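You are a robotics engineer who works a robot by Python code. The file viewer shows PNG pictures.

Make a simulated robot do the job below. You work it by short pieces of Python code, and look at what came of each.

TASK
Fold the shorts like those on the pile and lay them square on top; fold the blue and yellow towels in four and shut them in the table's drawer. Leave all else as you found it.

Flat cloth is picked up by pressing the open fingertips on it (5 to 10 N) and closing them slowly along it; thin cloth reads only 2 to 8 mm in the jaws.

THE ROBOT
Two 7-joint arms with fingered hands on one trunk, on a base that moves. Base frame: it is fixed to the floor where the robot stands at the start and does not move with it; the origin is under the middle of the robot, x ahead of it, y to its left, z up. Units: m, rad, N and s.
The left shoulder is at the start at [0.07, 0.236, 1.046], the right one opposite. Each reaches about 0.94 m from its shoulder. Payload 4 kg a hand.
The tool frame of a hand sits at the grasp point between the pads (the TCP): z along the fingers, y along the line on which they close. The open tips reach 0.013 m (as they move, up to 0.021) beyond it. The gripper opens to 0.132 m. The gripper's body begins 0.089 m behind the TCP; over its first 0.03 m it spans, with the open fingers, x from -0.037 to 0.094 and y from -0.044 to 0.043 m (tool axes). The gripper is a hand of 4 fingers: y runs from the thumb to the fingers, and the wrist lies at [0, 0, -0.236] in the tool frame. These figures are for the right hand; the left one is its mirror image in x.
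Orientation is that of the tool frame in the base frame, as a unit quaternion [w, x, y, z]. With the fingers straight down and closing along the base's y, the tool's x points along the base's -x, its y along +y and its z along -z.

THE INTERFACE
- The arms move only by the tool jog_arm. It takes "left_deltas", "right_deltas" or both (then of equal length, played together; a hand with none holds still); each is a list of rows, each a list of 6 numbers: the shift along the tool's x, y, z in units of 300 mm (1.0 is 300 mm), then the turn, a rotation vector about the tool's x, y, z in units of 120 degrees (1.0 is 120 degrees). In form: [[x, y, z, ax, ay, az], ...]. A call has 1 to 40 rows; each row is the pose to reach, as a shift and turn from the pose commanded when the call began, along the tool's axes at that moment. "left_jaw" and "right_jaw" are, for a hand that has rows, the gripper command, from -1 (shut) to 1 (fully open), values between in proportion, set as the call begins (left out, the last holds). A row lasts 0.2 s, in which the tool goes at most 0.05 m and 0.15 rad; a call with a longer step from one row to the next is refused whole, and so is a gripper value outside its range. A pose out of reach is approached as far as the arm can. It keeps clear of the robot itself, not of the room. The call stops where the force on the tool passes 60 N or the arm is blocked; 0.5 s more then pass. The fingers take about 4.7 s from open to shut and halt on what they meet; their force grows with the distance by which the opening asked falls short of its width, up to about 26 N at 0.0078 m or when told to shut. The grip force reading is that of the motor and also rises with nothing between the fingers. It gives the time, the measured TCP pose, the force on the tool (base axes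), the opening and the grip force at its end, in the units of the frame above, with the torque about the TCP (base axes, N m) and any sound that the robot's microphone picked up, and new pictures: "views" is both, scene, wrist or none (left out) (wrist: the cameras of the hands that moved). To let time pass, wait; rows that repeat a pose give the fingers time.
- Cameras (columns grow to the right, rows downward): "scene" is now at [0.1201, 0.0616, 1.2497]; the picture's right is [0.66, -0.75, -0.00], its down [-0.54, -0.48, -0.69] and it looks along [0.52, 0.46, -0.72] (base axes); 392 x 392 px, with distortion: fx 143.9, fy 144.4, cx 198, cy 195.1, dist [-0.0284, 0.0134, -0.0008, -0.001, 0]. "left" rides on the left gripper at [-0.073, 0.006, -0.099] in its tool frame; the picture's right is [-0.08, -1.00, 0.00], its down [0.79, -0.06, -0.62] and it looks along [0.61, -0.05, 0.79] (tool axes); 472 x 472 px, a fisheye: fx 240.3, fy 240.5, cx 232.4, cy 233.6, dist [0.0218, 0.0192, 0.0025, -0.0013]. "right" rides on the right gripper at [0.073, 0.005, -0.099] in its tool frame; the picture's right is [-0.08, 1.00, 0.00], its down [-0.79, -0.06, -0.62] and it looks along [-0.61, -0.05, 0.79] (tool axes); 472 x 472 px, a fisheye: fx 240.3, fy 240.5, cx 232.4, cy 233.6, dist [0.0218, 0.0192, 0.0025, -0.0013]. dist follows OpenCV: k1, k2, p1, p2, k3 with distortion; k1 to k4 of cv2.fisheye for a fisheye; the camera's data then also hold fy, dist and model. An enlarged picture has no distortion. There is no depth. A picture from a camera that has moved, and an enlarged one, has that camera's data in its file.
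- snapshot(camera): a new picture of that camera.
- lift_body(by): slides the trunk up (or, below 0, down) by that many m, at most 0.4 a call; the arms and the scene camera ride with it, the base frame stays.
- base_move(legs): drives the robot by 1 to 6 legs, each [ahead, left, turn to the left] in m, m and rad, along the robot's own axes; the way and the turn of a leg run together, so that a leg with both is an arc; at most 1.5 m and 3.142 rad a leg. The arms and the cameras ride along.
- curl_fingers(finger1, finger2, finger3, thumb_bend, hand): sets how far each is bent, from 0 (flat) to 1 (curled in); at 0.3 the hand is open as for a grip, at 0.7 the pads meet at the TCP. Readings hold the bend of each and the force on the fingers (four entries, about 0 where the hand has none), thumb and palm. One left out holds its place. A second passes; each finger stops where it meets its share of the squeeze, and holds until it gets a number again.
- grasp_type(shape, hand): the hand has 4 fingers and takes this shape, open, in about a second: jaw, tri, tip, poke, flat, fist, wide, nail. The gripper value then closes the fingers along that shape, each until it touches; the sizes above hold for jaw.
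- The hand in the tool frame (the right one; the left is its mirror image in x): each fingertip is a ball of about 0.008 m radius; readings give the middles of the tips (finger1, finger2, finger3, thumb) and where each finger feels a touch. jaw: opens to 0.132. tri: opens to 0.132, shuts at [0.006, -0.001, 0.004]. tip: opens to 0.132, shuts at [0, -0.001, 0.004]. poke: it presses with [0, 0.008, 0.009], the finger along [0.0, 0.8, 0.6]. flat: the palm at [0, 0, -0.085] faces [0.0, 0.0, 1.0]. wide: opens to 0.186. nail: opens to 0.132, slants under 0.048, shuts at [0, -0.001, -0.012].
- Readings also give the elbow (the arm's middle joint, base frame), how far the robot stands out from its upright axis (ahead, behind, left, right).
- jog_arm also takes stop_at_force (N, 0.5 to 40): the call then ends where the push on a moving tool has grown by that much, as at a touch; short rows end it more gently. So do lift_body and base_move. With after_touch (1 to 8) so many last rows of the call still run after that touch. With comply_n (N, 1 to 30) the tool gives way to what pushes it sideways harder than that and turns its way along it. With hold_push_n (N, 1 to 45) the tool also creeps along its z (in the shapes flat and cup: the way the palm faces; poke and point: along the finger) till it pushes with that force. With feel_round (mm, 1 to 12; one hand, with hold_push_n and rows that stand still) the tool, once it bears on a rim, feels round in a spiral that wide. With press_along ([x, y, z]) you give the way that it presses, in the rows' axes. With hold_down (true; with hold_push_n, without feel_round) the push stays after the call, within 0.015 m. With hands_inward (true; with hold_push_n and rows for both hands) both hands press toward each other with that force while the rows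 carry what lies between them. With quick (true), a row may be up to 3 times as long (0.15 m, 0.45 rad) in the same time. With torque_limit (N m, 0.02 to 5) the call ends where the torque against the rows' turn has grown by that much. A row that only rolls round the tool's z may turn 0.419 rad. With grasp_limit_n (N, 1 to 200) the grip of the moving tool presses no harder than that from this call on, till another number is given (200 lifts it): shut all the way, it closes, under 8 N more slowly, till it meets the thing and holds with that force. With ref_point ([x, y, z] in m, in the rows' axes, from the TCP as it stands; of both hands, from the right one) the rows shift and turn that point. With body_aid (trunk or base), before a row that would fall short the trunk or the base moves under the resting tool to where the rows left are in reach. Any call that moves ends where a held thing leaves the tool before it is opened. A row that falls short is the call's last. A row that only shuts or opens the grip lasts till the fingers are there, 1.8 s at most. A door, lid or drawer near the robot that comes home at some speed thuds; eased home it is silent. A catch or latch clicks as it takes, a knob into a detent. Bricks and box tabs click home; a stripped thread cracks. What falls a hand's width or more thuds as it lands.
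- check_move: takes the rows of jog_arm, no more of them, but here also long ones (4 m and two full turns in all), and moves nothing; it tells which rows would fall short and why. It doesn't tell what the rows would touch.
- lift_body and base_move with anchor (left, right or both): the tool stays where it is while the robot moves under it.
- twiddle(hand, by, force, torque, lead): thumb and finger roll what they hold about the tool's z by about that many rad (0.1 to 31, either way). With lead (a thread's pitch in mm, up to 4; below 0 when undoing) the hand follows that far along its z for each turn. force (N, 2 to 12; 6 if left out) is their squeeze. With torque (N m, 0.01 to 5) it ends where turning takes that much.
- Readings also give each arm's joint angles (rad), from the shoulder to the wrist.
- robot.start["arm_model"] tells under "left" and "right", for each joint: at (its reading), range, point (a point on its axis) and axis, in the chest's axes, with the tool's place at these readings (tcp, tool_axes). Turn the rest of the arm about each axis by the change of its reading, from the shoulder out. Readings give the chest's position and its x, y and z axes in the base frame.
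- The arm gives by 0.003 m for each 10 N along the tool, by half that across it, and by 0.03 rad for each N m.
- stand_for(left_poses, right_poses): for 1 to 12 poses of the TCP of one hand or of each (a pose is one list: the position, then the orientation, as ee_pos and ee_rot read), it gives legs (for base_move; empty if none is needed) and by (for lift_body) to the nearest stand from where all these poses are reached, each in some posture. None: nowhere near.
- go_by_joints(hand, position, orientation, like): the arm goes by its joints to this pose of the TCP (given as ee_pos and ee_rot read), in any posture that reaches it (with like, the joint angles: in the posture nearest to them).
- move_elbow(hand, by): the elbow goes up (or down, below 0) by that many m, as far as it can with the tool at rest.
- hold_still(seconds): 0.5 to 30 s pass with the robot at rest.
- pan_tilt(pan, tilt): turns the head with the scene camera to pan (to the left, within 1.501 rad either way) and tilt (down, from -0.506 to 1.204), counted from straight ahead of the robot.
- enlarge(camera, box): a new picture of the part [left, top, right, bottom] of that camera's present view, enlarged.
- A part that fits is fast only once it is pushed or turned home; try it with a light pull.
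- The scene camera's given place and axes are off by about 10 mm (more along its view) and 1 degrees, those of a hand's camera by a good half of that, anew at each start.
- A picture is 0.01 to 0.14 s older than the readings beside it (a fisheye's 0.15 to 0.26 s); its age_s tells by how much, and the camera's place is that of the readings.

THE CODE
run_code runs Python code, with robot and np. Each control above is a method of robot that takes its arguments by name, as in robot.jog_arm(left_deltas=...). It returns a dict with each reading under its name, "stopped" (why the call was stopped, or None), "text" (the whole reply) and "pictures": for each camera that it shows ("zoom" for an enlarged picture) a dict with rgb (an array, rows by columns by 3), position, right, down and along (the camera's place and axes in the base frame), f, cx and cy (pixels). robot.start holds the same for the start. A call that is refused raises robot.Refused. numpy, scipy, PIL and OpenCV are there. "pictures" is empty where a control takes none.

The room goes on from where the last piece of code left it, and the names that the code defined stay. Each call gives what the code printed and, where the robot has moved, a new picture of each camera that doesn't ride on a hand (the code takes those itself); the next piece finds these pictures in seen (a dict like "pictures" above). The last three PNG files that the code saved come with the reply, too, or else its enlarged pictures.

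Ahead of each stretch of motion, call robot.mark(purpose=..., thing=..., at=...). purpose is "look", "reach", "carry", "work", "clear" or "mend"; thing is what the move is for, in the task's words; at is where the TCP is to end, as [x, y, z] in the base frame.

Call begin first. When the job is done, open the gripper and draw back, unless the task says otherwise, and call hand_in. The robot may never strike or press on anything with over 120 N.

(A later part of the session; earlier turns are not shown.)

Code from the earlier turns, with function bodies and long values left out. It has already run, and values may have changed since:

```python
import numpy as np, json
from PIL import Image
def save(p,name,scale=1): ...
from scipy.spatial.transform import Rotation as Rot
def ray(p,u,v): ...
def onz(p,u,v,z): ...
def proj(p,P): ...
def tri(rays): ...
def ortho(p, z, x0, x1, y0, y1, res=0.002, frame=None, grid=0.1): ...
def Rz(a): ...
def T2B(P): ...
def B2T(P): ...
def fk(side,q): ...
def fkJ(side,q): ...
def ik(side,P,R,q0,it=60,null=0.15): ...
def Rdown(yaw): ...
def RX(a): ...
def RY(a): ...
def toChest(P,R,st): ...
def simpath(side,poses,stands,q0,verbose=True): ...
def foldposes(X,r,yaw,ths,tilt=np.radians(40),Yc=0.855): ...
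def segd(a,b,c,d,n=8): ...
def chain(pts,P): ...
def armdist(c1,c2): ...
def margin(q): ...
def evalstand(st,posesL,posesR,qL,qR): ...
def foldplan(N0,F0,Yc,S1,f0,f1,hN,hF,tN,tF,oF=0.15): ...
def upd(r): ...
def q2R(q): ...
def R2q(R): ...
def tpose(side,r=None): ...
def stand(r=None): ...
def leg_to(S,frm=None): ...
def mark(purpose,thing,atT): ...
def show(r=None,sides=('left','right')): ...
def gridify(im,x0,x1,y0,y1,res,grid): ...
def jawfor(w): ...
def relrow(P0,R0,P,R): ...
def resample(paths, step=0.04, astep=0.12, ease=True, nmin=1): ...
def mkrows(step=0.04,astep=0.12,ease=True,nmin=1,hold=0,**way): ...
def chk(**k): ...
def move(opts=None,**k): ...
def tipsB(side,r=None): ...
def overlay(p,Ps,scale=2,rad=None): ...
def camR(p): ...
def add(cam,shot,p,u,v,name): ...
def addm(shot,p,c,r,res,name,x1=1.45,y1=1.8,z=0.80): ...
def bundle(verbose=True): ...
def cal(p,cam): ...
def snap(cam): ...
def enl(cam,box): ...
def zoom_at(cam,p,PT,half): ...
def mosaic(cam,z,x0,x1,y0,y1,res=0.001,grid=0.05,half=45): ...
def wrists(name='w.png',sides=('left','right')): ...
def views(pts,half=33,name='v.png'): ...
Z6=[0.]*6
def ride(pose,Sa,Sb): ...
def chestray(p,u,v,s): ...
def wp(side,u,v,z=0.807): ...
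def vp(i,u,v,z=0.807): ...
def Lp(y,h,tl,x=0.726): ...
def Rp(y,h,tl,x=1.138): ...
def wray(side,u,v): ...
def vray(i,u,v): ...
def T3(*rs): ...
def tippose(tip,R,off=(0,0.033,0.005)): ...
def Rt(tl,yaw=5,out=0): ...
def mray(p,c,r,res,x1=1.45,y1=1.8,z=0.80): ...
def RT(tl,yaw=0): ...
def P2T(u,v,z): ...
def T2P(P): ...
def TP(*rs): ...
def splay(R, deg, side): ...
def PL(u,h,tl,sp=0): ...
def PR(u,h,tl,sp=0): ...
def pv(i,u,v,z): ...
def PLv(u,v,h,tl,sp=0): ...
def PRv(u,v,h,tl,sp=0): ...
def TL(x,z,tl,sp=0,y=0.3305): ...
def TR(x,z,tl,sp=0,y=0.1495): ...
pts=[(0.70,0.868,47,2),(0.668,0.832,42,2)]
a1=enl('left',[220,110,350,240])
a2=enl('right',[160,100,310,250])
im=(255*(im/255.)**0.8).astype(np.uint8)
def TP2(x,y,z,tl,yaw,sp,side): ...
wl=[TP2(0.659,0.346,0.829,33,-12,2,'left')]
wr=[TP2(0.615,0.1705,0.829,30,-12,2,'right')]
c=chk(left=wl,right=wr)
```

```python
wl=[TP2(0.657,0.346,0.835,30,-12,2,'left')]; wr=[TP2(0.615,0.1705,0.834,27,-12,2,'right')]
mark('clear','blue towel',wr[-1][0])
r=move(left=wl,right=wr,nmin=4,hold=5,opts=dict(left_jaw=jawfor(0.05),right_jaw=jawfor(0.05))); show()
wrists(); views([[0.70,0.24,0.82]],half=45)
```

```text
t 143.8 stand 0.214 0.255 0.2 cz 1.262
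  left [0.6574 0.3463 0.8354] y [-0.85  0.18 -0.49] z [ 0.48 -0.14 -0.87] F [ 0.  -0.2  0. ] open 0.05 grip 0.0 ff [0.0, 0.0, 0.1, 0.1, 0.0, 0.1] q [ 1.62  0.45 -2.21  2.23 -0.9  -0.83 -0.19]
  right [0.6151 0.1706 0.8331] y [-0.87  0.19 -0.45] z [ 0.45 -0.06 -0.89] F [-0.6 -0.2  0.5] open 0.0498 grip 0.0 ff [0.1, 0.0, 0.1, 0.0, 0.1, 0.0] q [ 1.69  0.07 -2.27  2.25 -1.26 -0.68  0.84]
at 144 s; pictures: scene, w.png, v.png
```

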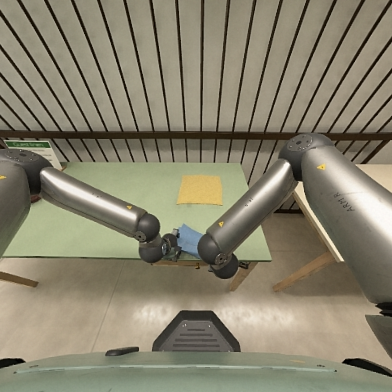

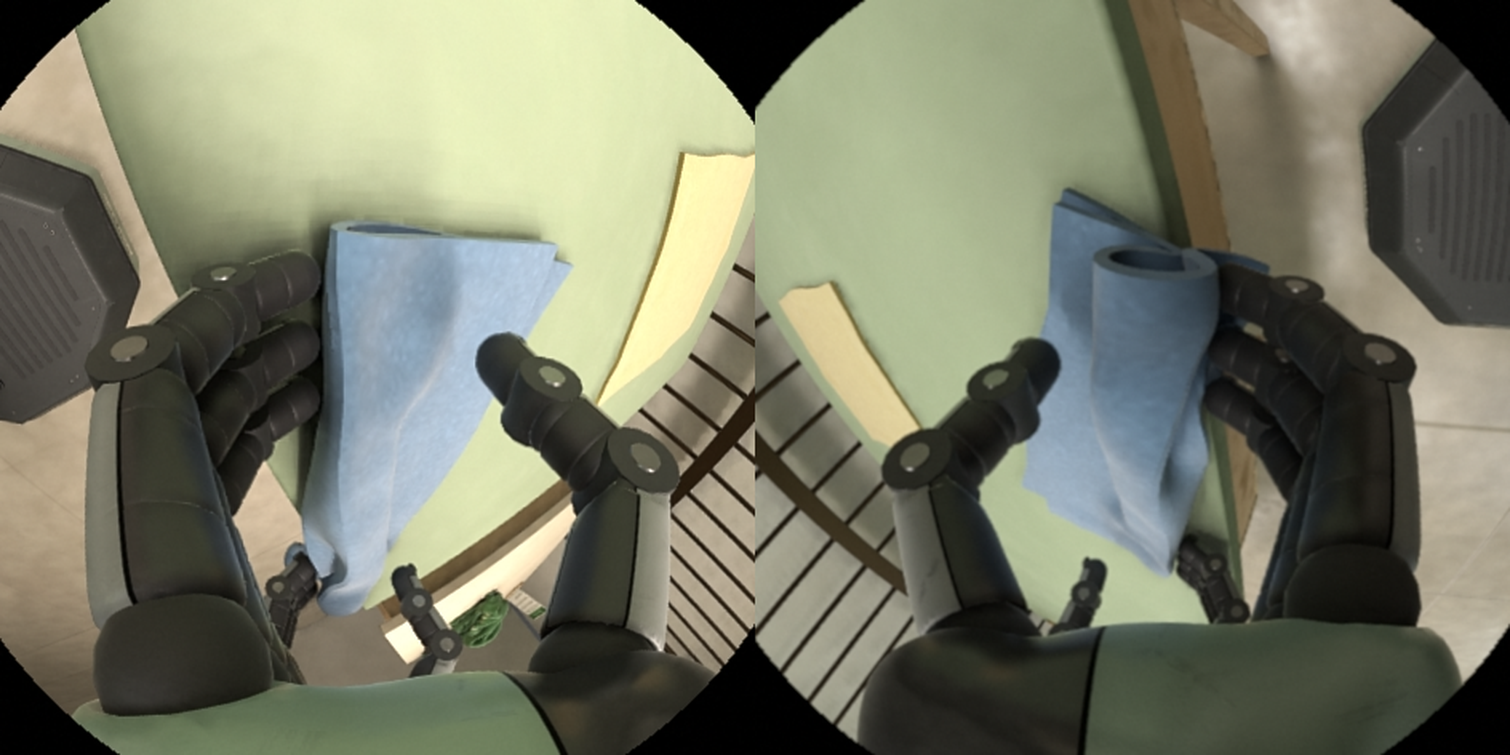

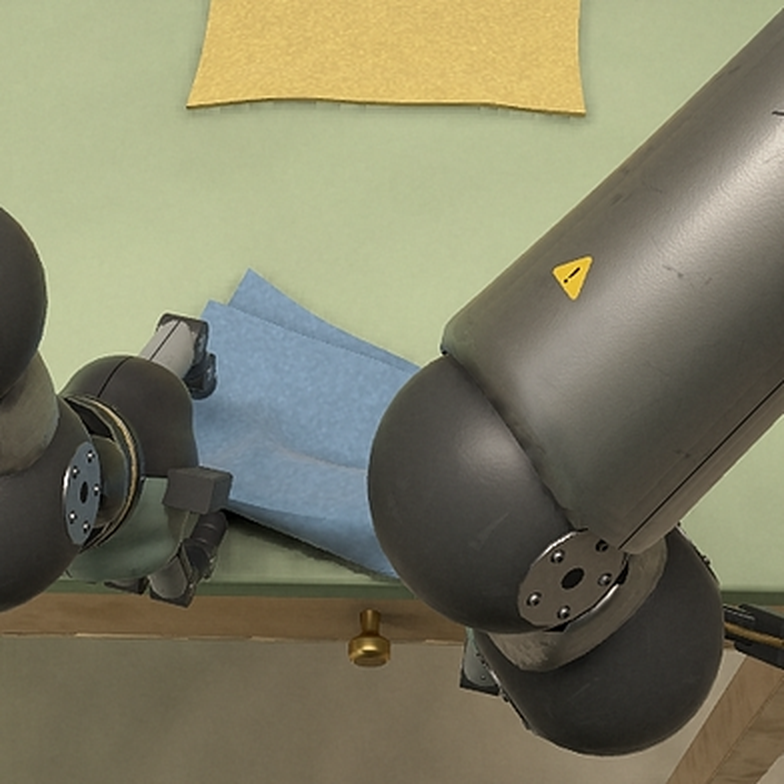

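```python
wl=[TP2(0.632,0.356,0.847,22,-10,1,'left'),TP2(0.62,0.40,0.90,8,-4,0,'left'),TP2(0.64,0.44,0.93,0,0,0,'left')]
wr=[TP2(0.590,0.172,0.843,18,-10,1,'right'),TP2(0.575,0.13,0.885,6,-4,0,'right'),TP2(0.61,0.06,0.93,0,0,0,'right')]
c=chk(left=wl,right=wr)
if 'every row' in c['text']:
    mark('clear','blue towel',wr[-1][0])
    r=move(left=wl,right=wr,step=0.025,astep=0.1); show()
    wrists(); views([[0.68,0.24,0.82]],half=45)
```

```text
every row is in reach
left fingertips at the last pose, as now bent (base frame): [[0.419, 0.638, 0.925], [0.427, 0.616, 0.925], [0.434, 0.594, 0.925], [0.491, 0.639, 0.926]]
right fingertips at the last pose, as now bent (base frame): [[0.531, 0.226, 0.924], [0.524, 0.248, 0.924], [0.516, 0.27, 0.925], [0.588, 0.271, 0.926]]
t 146.4 stand 0.214 0.255 0.2 cz 1.264
  left [0.6404 0.4394 0.9306] y [-1.  0. -0.] z [ 0.  0. -1.] F [-0.1  0.1 -0.1] open 0.05 grip 0.0 ff [0.1, 0.1, 0.0, 0.1, 0.1, 0.0] q [ 1.9   0.68 -2.05  2.17 -1.21  0.06 -0.14]
  right [0.6096 0.06   0.9301] y [-1.  0.  0.] z [-0.  0. -1.] F [ 0.2 -0.1 -0.1] open 0.0498 grip 0.1 ff [0.1, 0.0, 0.1, 0.1, 0.0, 0.0] q [ 1.96  0.76 -2.13  2.3  -1.17  0.03 -0.1 ]
at 147 s; pictures: scene, w.png, v.png
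```

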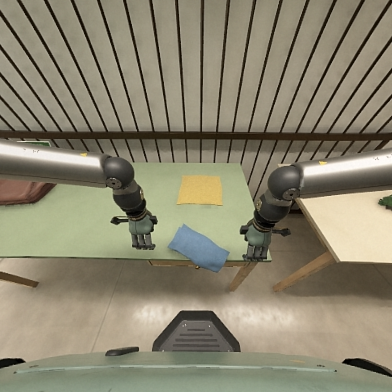

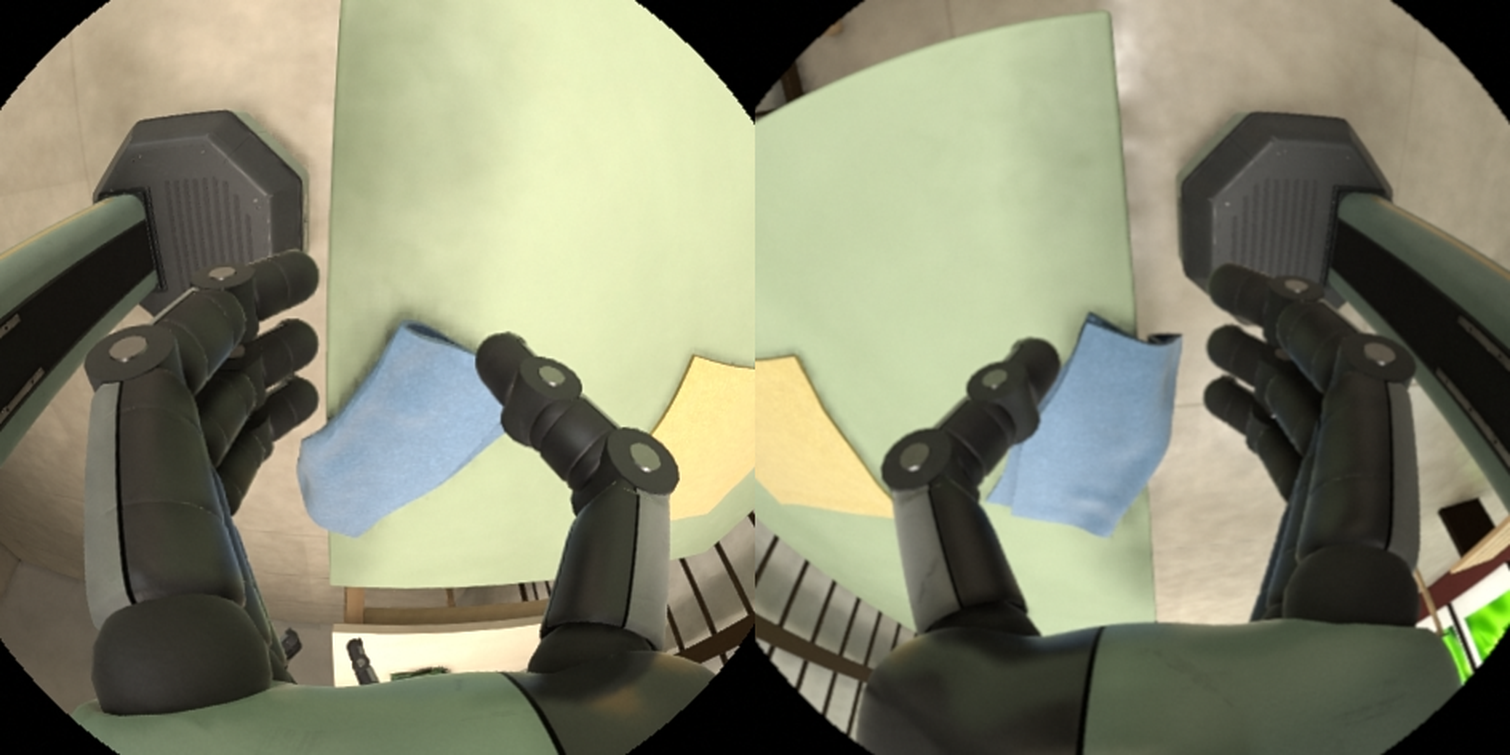

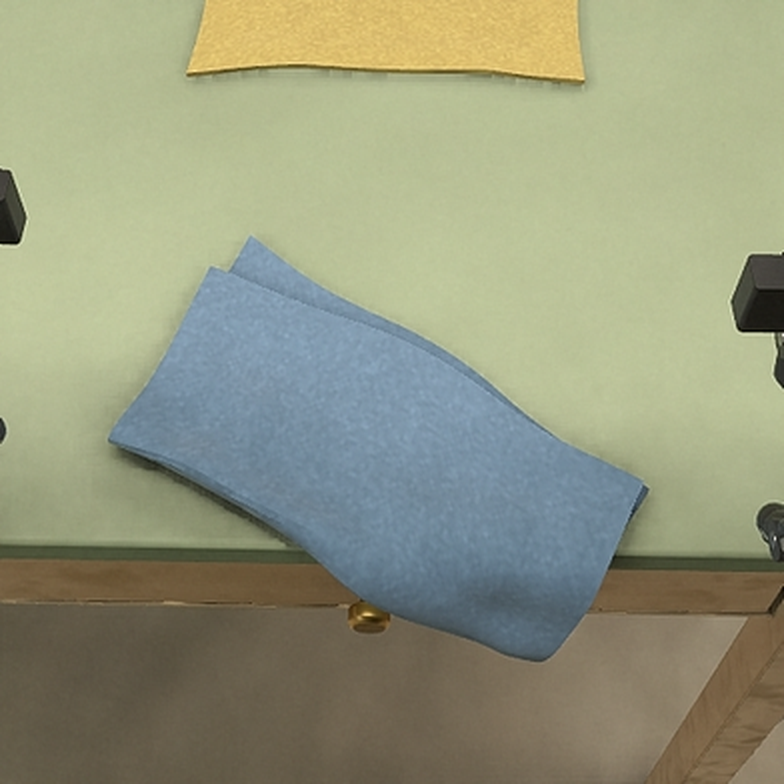

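```python
for n,uv,z in [('low L',(250,237),.807),('up L',(210,267),.812),('low R',(648,489),.807),('up R',(641,482),.812),('fold L',(109,440),.818),('fold R',(545,658),.79)]: print(n,vp(0,*uv,z))
print('fold R',T3(vray(0,545,658),wray('right',1181,336)))
print('fold L',T3(vray(0,109,440),wray('left',402,321)))
Image.fromarray(mosaic('scene',0.81,0.48,0.86,0.05,0.45,res=0.0005,grid=0.025,half=30)).save('a.png')
```

```text
low L [0.787 0.329 0.807]
up L [0.762 0.35  0.812]
low R [0.635 0.108 0.807]
up R [0.637 0.112 0.812]
fold L [0.653 0.391 0.818]
fold R [0.558 0.167 0.79 ]
fold R (array([0.5713, 0.1634, 0.7551]), [0.0029, 0.0029])
fold L (array([0.6524, 0.3909, 0.8198]), [0.0003, 0.0003])
at 147 s; pictures: a.png
```

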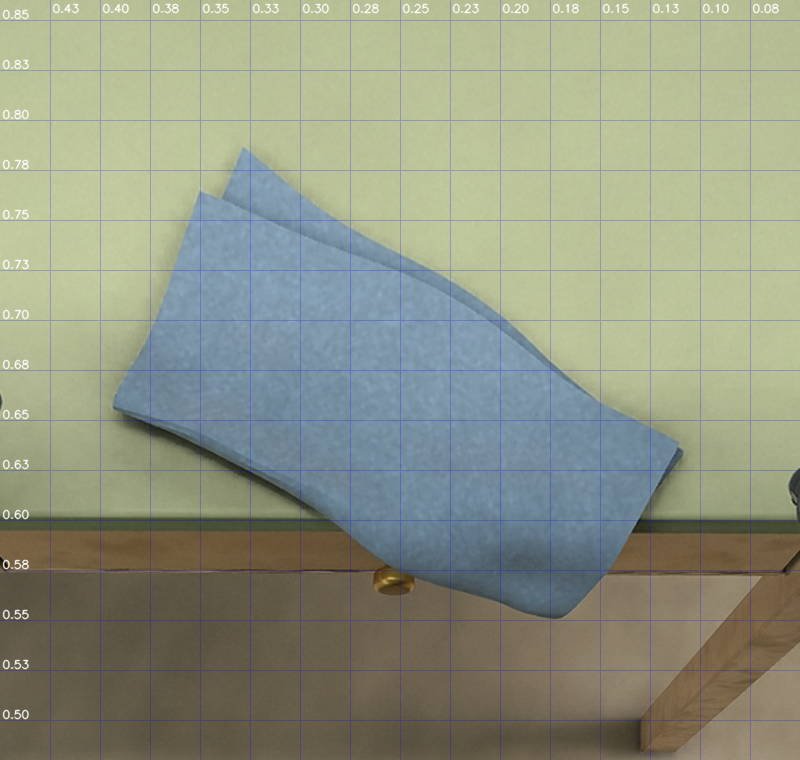

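```python
av=np.array([np.cos(np.radians(-25)),np.sin(np.radians(-25)),0]); Rr=RT(12,-25); off=(0,0.033,0.005)
p0=np.array([0.643,0.351,0.8205])
w=[tippose(p0+[0,0,0.035],Rr,off),tippose(p0,Rr,off)]
c=chk(left=w+[tippose(p0+av*0.027,Rr,off)])
if 'every row' in c['text']:
    mark('mend','blue towel',tippose(p0+av*0.027,Rr,off)[0])
    r=move(left=w,step=0.03)
    print(B2T(tipsB('left')).round(4), r['left_force'])
    r=move(left=[tippose(p0+av*0.027,Rr,off)],step=0.007,ease=False); show(sides=('left',))
    print(B2T(tipsB('left')).round(4))
    wrists(); views([[0.68,0.24,0.82]],half=45)
```

```text
every row is in reach
left fingertips at the last pose, as now bent (base frame): [[0.519, 0.565, 0.82], [0.517, 0.542, 0.82], [0.515, 0.519, 0.82], [0.583, 0.535, 0.835]]
[[0.6523 0.3717 0.8206]
 [0.6437 0.3509 0.8207]
 [0.634  0.3301 0.8207]
 [0.7027 0.3231 0.8362]] [0.4, 0.5, 1.3]
t 149.9 stand 0.214 0.255 0.2 cz 1.264
  left [0.6958 0.326  0.832 ] y [-0.88  0.42 -0.21] z [ 0.19 -0.09 -0.98] F [-0.8  0.3  1. ] open 0.0503 grip 0.0 ff [0.0, 0.1, 0.0, 0.0, 0.0, 0.0] q [ 1.67  0.37 -2.12  1.92 -0.96 -0.26 -0.53]
[[0.6773 0.3597 0.8205]
 [0.6665 0.3397 0.8202]
 [0.6577 0.3183 0.8198]
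 [0.7273 0.3106 0.8359]]
at 150 s; pictures: scene, w.png, v.png
```

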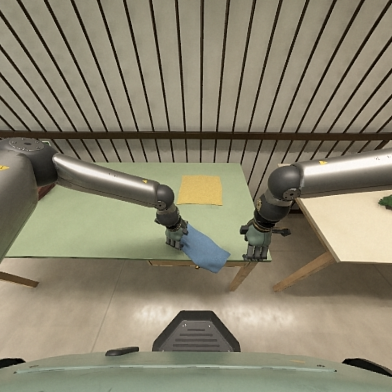

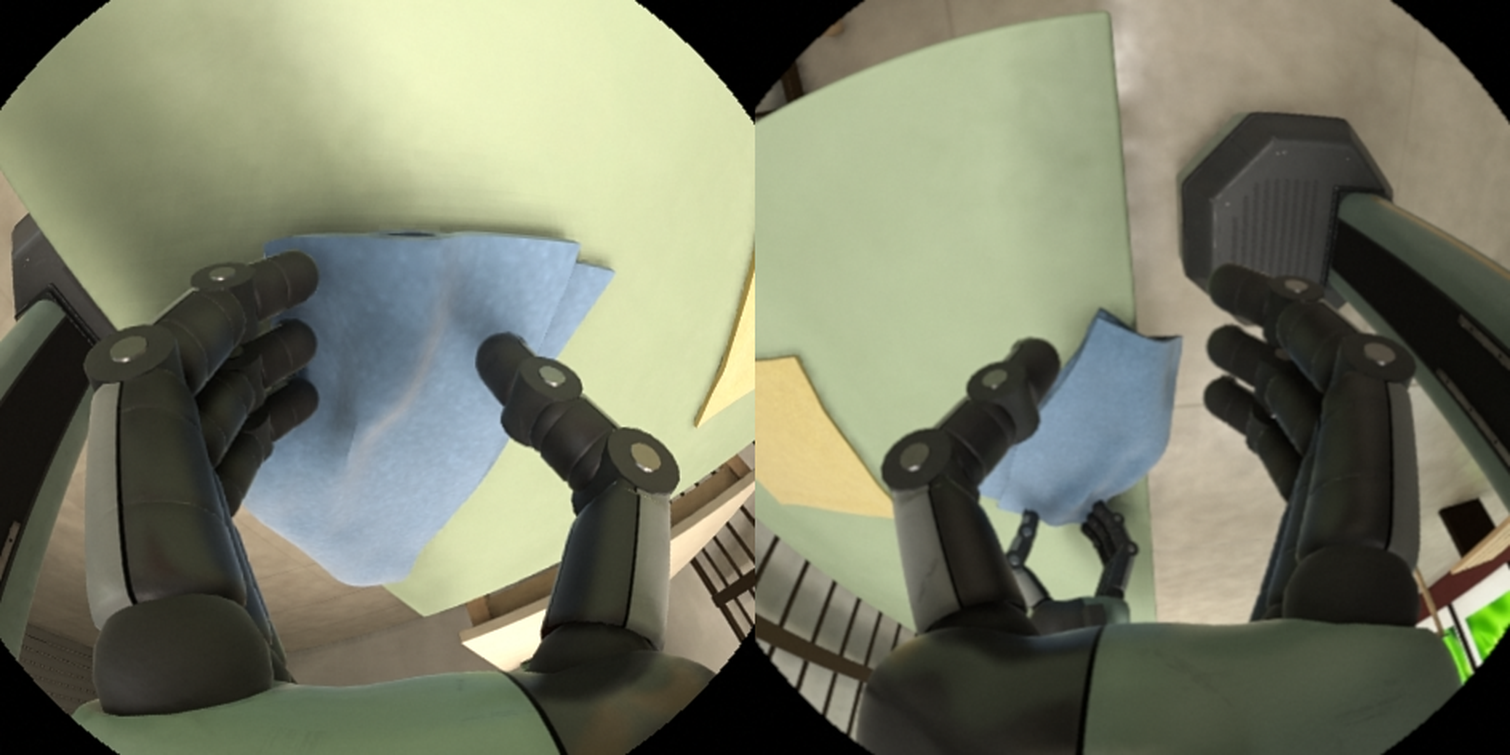

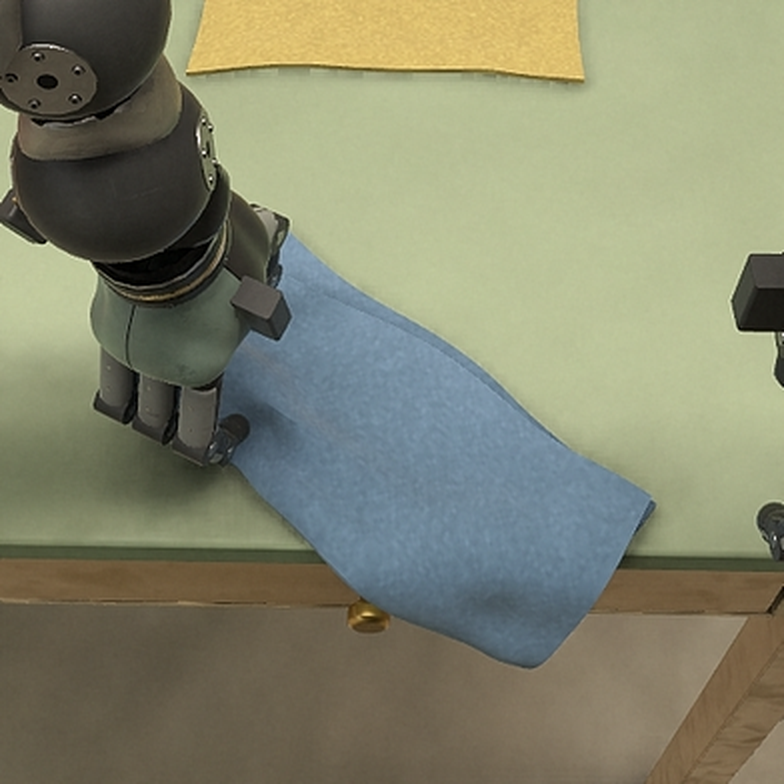

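```python
print('upL',wp('left',577,243,0.811),'lowL',wp('left',614,270))
Rv=RT(0,-25); pv0=tippose(B2T(tipsB('left'))[1]+[0,0,0.0005],Rv,off)
w=[(pv0[0],Rv),(pv0[0]+[0.045,0.07,0],RT(0,-22)),(pv0[0]+[0.08,0.15,0],RT(0,-12))]
c=chk(left=w)
if 'every row' in c['text']:
    mark('mend','blue towel',w[-1][0])
    a=mkrows(left=w,step=0.016,astep=0.06)
    r=upd(robot.jog_arm(**a,hold_push_n=4)); show(sides=('left',))
    wrists(); views([[0.75,0.36,0.82]],half=50)
```

```text
upL [0.774 0.327 0.811] lowL [0.797 0.305 0.807]
every row is in reach
left fingertips at the last pose, as now bent (base frame): [[0.538, 0.725, 0.82], [0.54, 0.702, 0.82], [0.544, 0.679, 0.82], [0.609, 0.711, 0.822]]
t 153.8 stand 0.214 0.255 0.2 cz 1.264
  left [0.7761 0.4761 0.8235] y [-0.98  0.21 -0.  ] z [ 0. -0. -1.] F [-0.8 -1.9  3.2] open 0.0503 grip 0.0 ff [0.0, 0.0, 0.0, 0.0, 0.0, 0.1] q [ 1.67  0.53 -2.16  1.53 -1.03  0.1  -0.78]
at 154 s; pictures: scene, w.png, v.png
```

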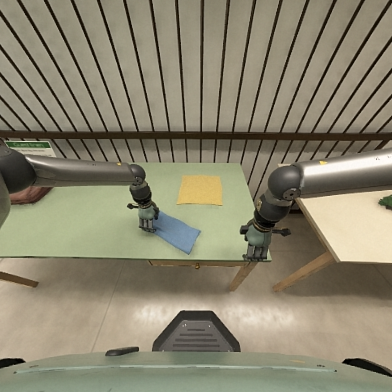

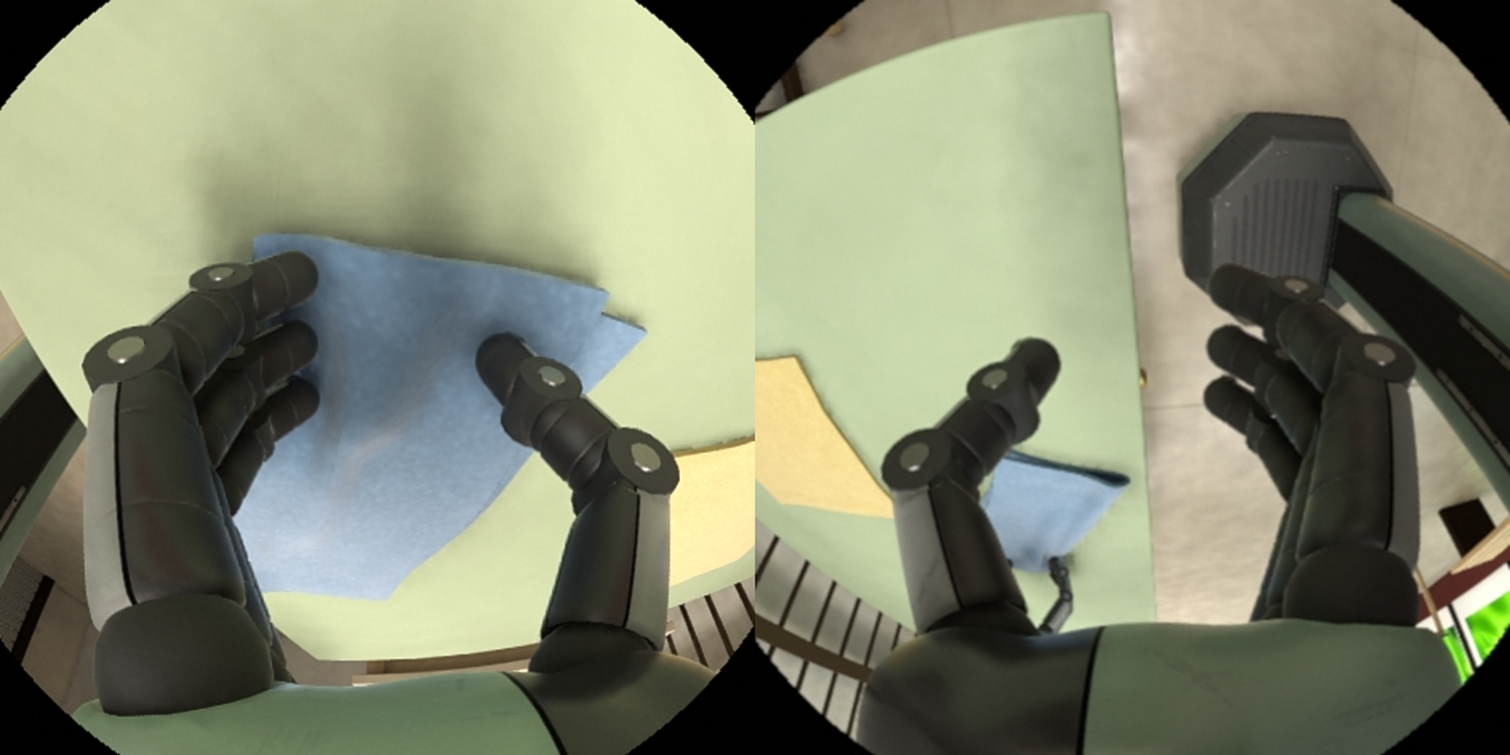

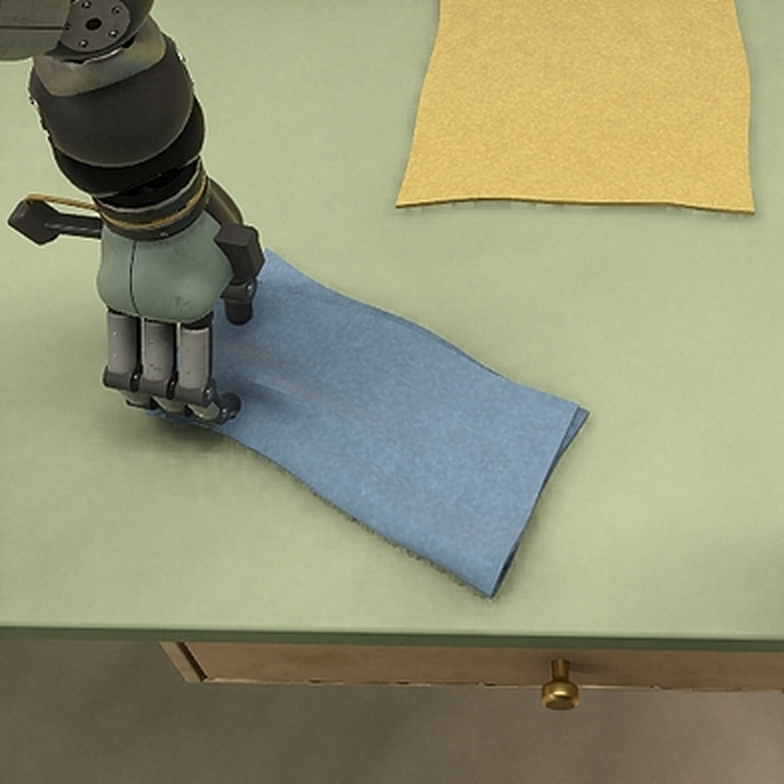

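```python
lowR=vp(0,590,411,.806);upR=vp(0,578,405,.811);foR=vp(0,490,598,.815)
lowL=wp('left',646,329,.806);upL=wp('left',607,292,.811);foL=wp('left',255,238,.812)
print(lowR,upR,foR,lowL,upL,foL,vp(0,266,249,.806))
mR=(upR+lowR)/4+foR/2; mL=(upL+lowL)/4+foL/2
b=(mL-mR)[:2]; print(mR,mL,np.linalg.norm(b),np.degrees(np.arctan2(b[1],b[0])))
for n,e in (('R',(upR+lowR)/2-foR),('L',(upL+lowL)/2-foL)): print(n,np.linalg.norm(e[:2]),np.degrees(np.arctan2(e[1],e[0])))
```

```text
[0.745 0.236 0.806] [0.746 0.244 0.811] [0.619 0.293 0.815] [0.875 0.467 0.806] [0.849 0.488 0.811] [0.738 0.518 0.812] [0.875 0.473 0.806]
[0.68225 0.2665  0.81175] [0.8     0.49775 0.81025] 0.2595026493121025 63.01529745097023
R 0.13715411040140216 -22.732335486863693
L 0.13044634912484135 -18.08770592583624
at 154 s; pictures: none, as the robot has not moved
```

```python
ang=np.radians(66); bv=np.array([np.cos(ang),np.sin(ang),0]); Rg=Rdown(ang+np.pi)
G=np.array([mR[0],mR[1],0])+bv*0.029
P0,R0=tpose('left')
w=[(P0+[-0.003,-0.003,0.03],R0),((P0+G)/2*[1,1,0]+[0,0,0.875],Rdown(np.radians(210))),(G+[0,0,0.855],Rg),(G+[0,0,0.83],Rg)]
c=chk(left=w)
if 'every row' in c['text']:
    mark('reach','blue towel',G+[0,0,0.82])
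    r=move(left=w,opts=dict(left_jaw=jawfor(0.045)))
    r=upd(robot.jog_arm(left_deltas=[Z6]*5,hold_push_n=7)); show(sides=('left',))
    wrists('w0.png',sides=('left',))
    r=upd(robot.jog_arm(left_deltas=[Z6]*7,left_jaw=-1,hold_push_n=7)); show(sides=('left',))
    wrists(); views([[0.74,0.36,0.82]],half=50)
```

```text
every row is in reach
left fingertips at the last pose, as now bent (base frame): [[0.532, 0.475, 0.823], [0.555, 0.474, 0.823], [0.578, 0.472, 0.823], [0.56, 0.541, 0.825]]
STOPPED: stopped in row 3 (left hand): the held thing left the tool; the commanded pose is now the measured one
t 156.2 stand 0.214 0.255 0.2 cz 1.264
  left [0.7657 0.4558 0.8427] y [-1.    0.07 -0.  ] z [ 0. -0. -1.] F [ 0.4 -0.4  0.2] open 0.0441 grip 0.1 ff [0.1, 0.0, 0.0, 0.0, 0.0, 0.0] q [ 1.68  0.53 -2.1   1.59 -1.09  0.09 -0.58]
t 159.7 stand 0.214 0.255 0.2 cz 1.264
  left [0.7655 0.4555 0.8254] y [-1.    0.07 -0.  ] z [ 0. -0. -1.] F [ 0.2 -0.2  1.3] open 0.0 grip 26.1 ff [0.1, 0.0, 0.0, 0.0, 0.0, 0.0] q [ 1.65  0.52 -2.11  1.57 -1.07  0.07 -0.6 ]
at 160 s; pictures: scene, w0.png, w.png, v.png
```

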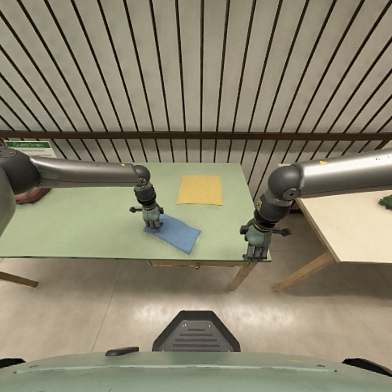

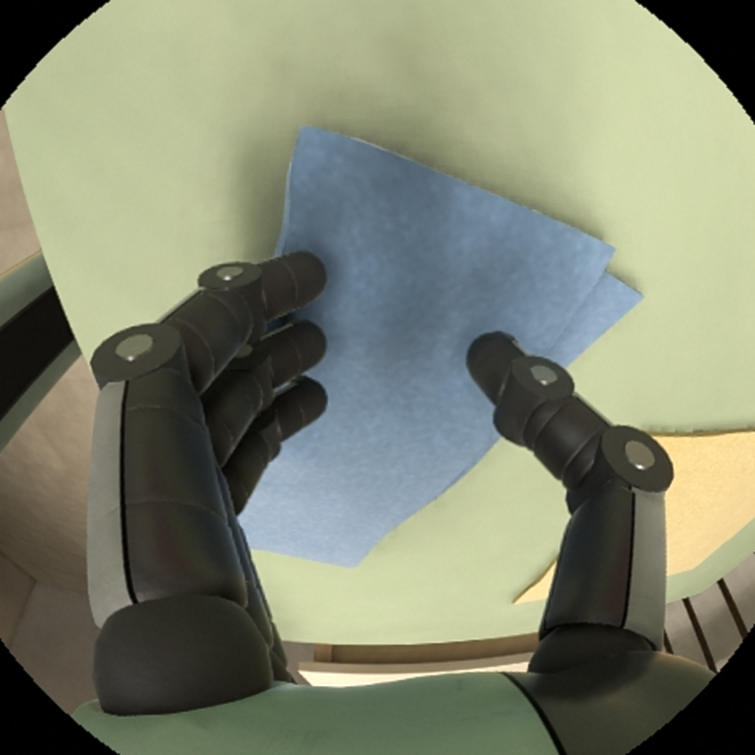

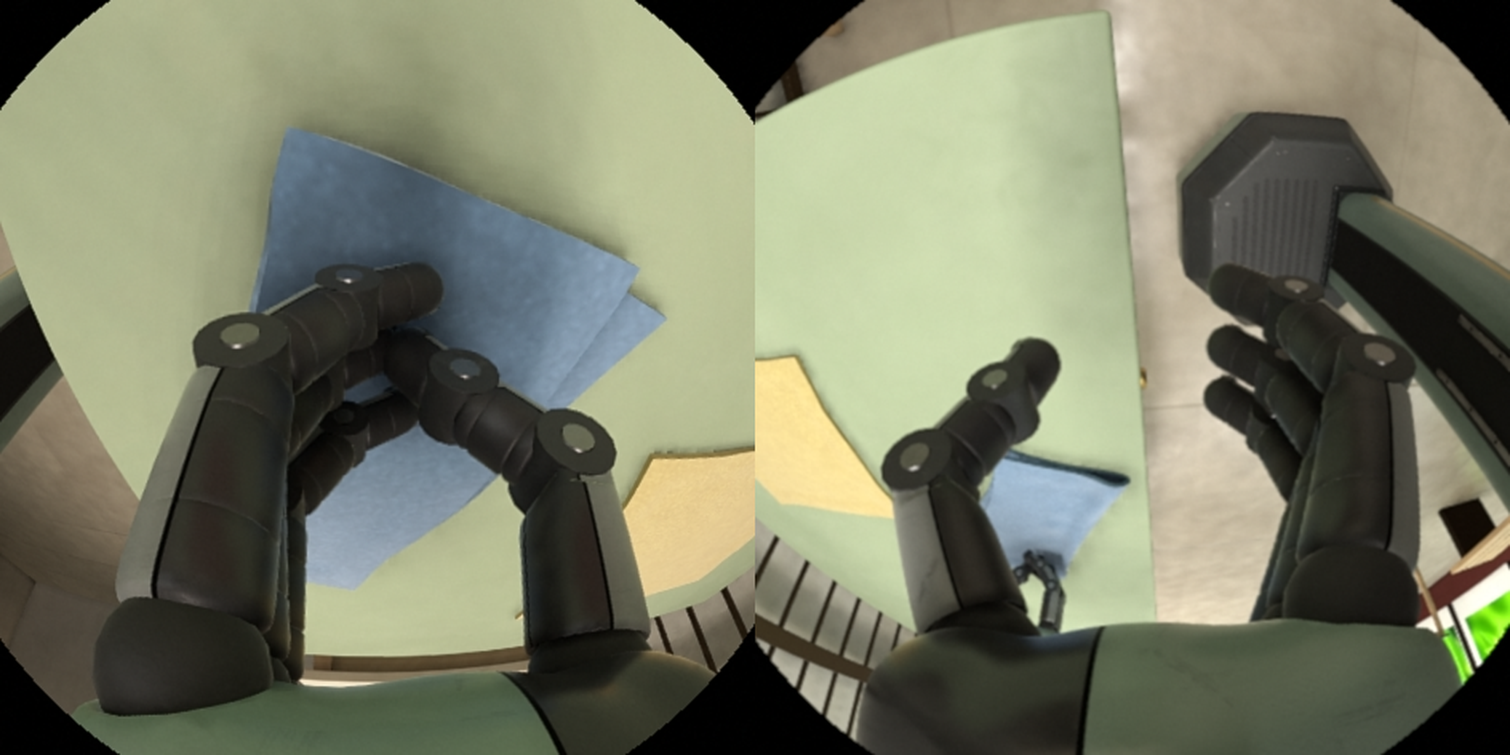

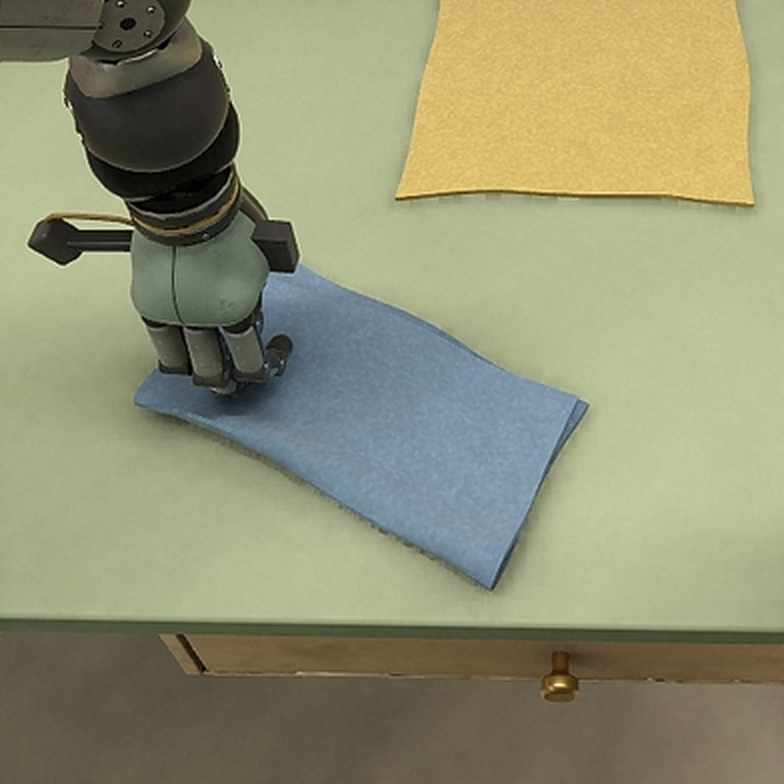

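```python
def ok(r):
    if r.get('stopped'): raise RuntimeError(r['stopped'])
    return r
P0,R0=tpose('left')
w=[(P0+[-0.003,-0.003,0.028],R0),((P0+G)/2*[1,1,0]+[0,0,0.87],Rdown(np.radians(212))),(G+[0,0,0.855],Rg),(G+[0,0,0.831],Rg)]
mark('reach','blue towel',G+[0,0,0.82])
r=ok(move(left=w,step=0.035,opts=dict(left_jaw=jawfor(0.045))))
r=ok(upd(robot.jog_arm(left_deltas=[Z6]*5,hold_push_n=7))); show(sides=('left',))
wrists(); views([[0.74,0.36,0.82]],half=50)
```

```text
t 164.5 stand 0.214 0.255 0.2 cz 1.264
  left [0.6948 0.2925 0.8233] y [-0.4  -0.92 -0.  ] z [ 0. -0. -1.] F [-0.  -0.4  4.1] open 0.0458 grip 0.2 ff [0.0, 0.0, 0.0, 0.1, 0.1, 0.1] q [ 1.52  0.24 -1.92  1.64 -1.22 -0.07  0.98]
at 164 s; pictures: scene, w.png, v.png
```

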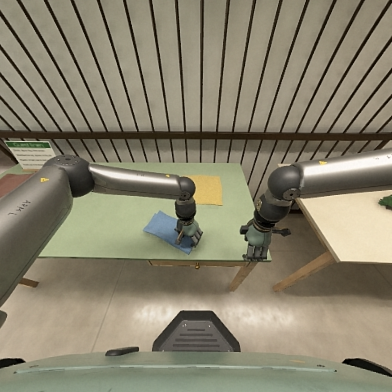

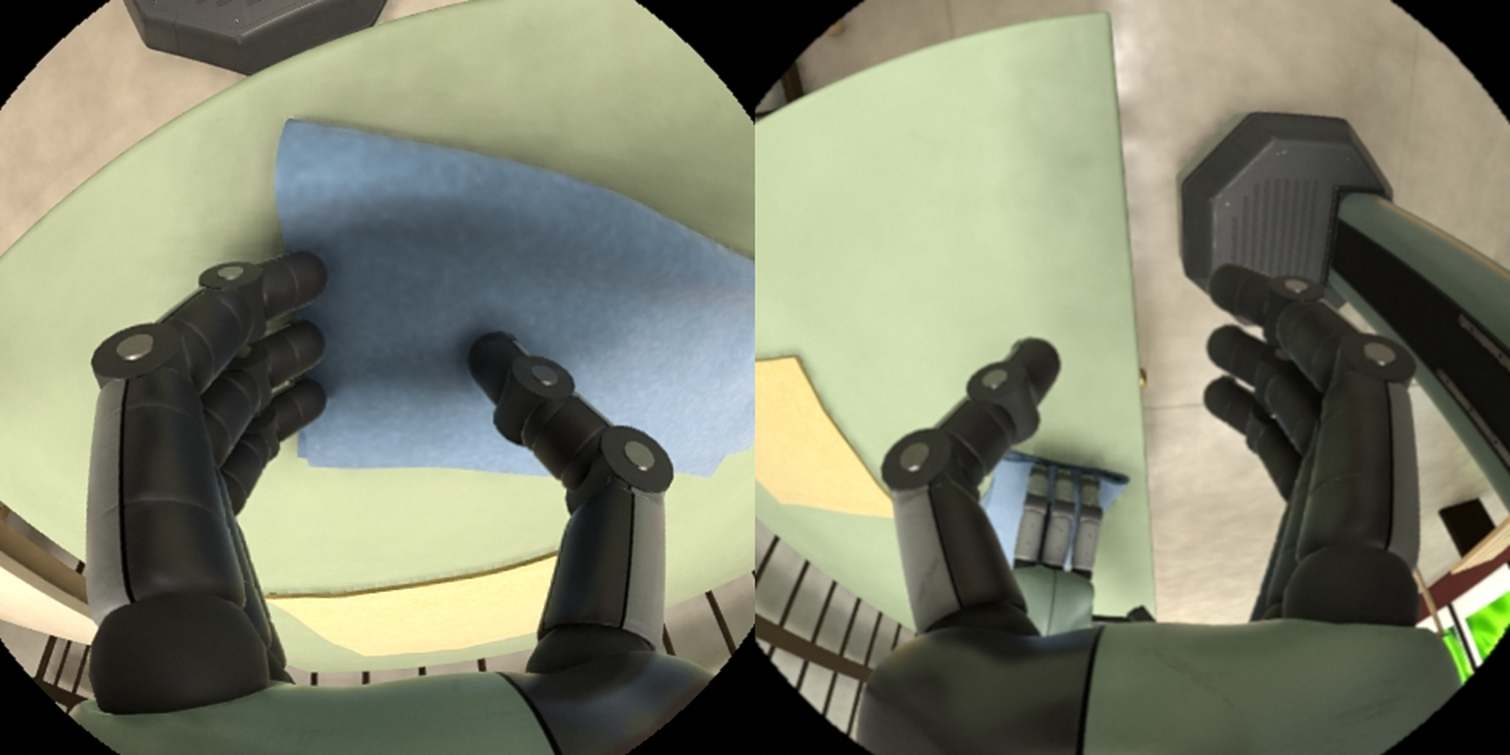

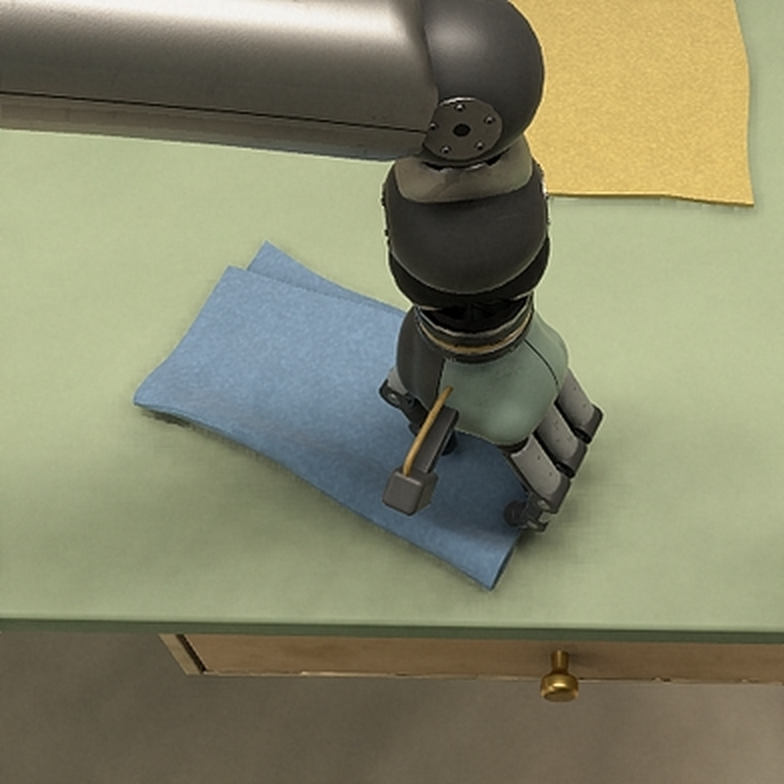

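```python
r=ok(upd(robot.jog_arm(left_deltas=[Z6]*3,hold_push_n=8)))
r=ok(upd(robot.jog_arm(left_deltas=[Z6]*7,left_jaw=-1,hold_push_n=8))); show(sides=('left',))
wrists(); views([[0.74,0.36,0.82]],half=50)
```

```text
t 169.7 stand 0.214 0.255 0.2 cz 1.264
  left [0.6954 0.2919 0.8225] y [-0.4  -0.92 -0.  ] z [ 0.01  0.   -1.  ] F [-0.2 -0.5  7.8] open 0.0055 grip 26.4 ff [0.0, 0.0, 0.1, 0.0, 0.1, 0.1] q [ 1.52  0.23 -1.92  1.64 -1.22 -0.08  0.98]
at 170 s; pictures: scene, w.png, v.png
```

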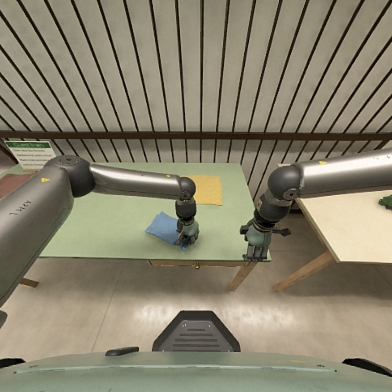

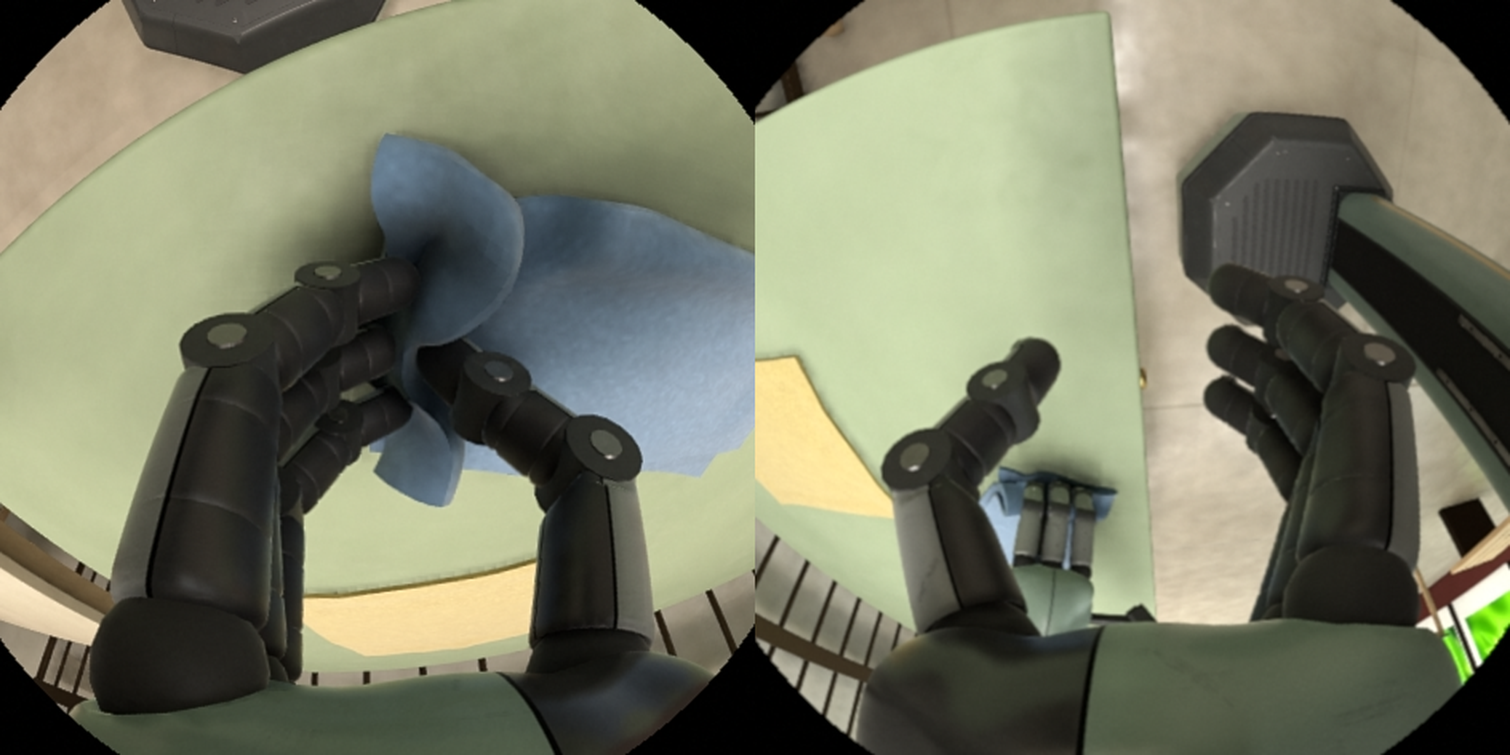

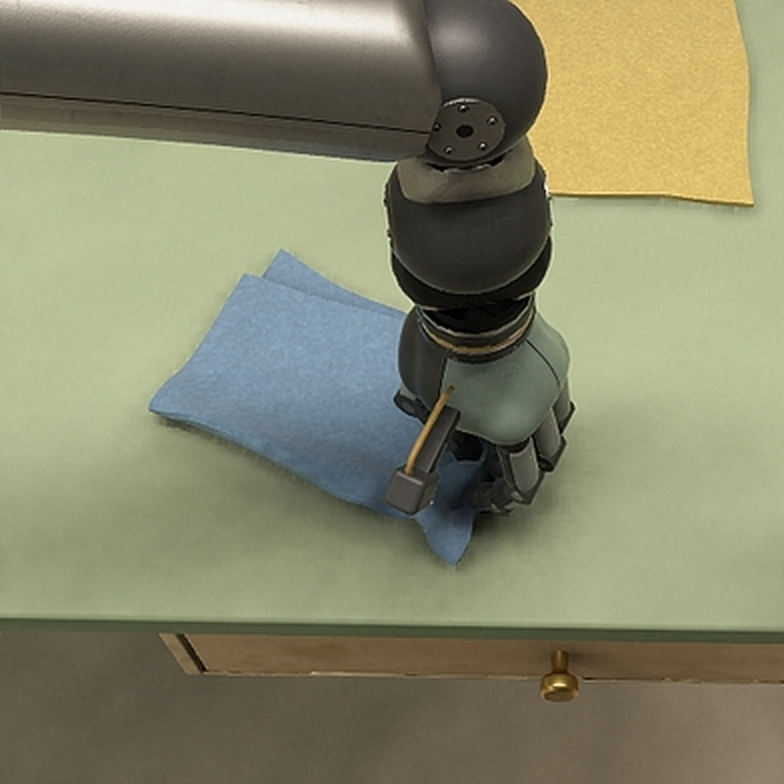

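```python
lowL=vp(0,281,249,.806);upL=vp(0,244,274,.811);foL=vp(0,149,409,.815)
mL=(upL+lowL)/4+foL/2; G0=tpose('left')[0]; d=mL-G0; d[2]=0; D=np.linalg.norm(d); print(lowL,upL,foL,mL,D,np.degrees(np.arctan2(d[1],d[0])))
ang=np.arctan2(d[1],d[0]); bv=d/D; av=np.array([bv[1],-bv[0],0])
def F2(s,z,tl,yaw=66,da=0): return (np.array([G0[0],G0[1],z])+bv*s+av*da, Rot.from_rotvec(-np.radians(tl)*np.array([np.sin(np.radians(yaw)),-np.cos(np.radians(yaw)),0])).as_matrix()@Rdown(np.radians(yaw)+np.pi))
print(F2(0,0.9,30)[1][:,2])
w=[F2(0.02,0.865,8),F2(0.06,0.888,20),F2(0.105,0.882,33)]
c=chk(left=w)
if 'every row' in c['text']:
    mark('work','blue towel',F2(D-0.055,0.84,40)[0])
    r=ok(move(left=w,step=0.018,astep=0.1)); show(sides=('left',))
    wrists(); views([[0.74,0.40,0.83]],half=50)
```

```text
[0.868 0.46  0.806] [0.842 0.481 0.811] [0.731 0.517 0.815] [0.793   0.49375 0.81175] 0.22421482569847964 64.2056515221684
[-0.20336832 -0.45677273 -0.8660254 ]
every row is in reach
left fingertips at the last pose, as now bent (base frame): [[0.547, 0.607, 0.876], [0.57, 0.603, 0.879], [0.593, 0.607, 0.875], [0.571, 0.622, 0.868]]
t 172.3 stand 0.214 0.255 0.2 cz 1.264
  left [0.7416 0.3871 0.8785] y [-0.34 -0.76  0.55] z [-0.23 -0.5  -0.84] F [ 0.3 -0.1  0. ] open 0.0042 grip 26.4 ff [0.1, 0.1, 0.0, 0.0, 0.0, 0.0] q [ 1.49  0.67 -1.8   1.46 -1.06  0.51  0.42]
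at 172 s; pictures: scene, w.png, v.png
```

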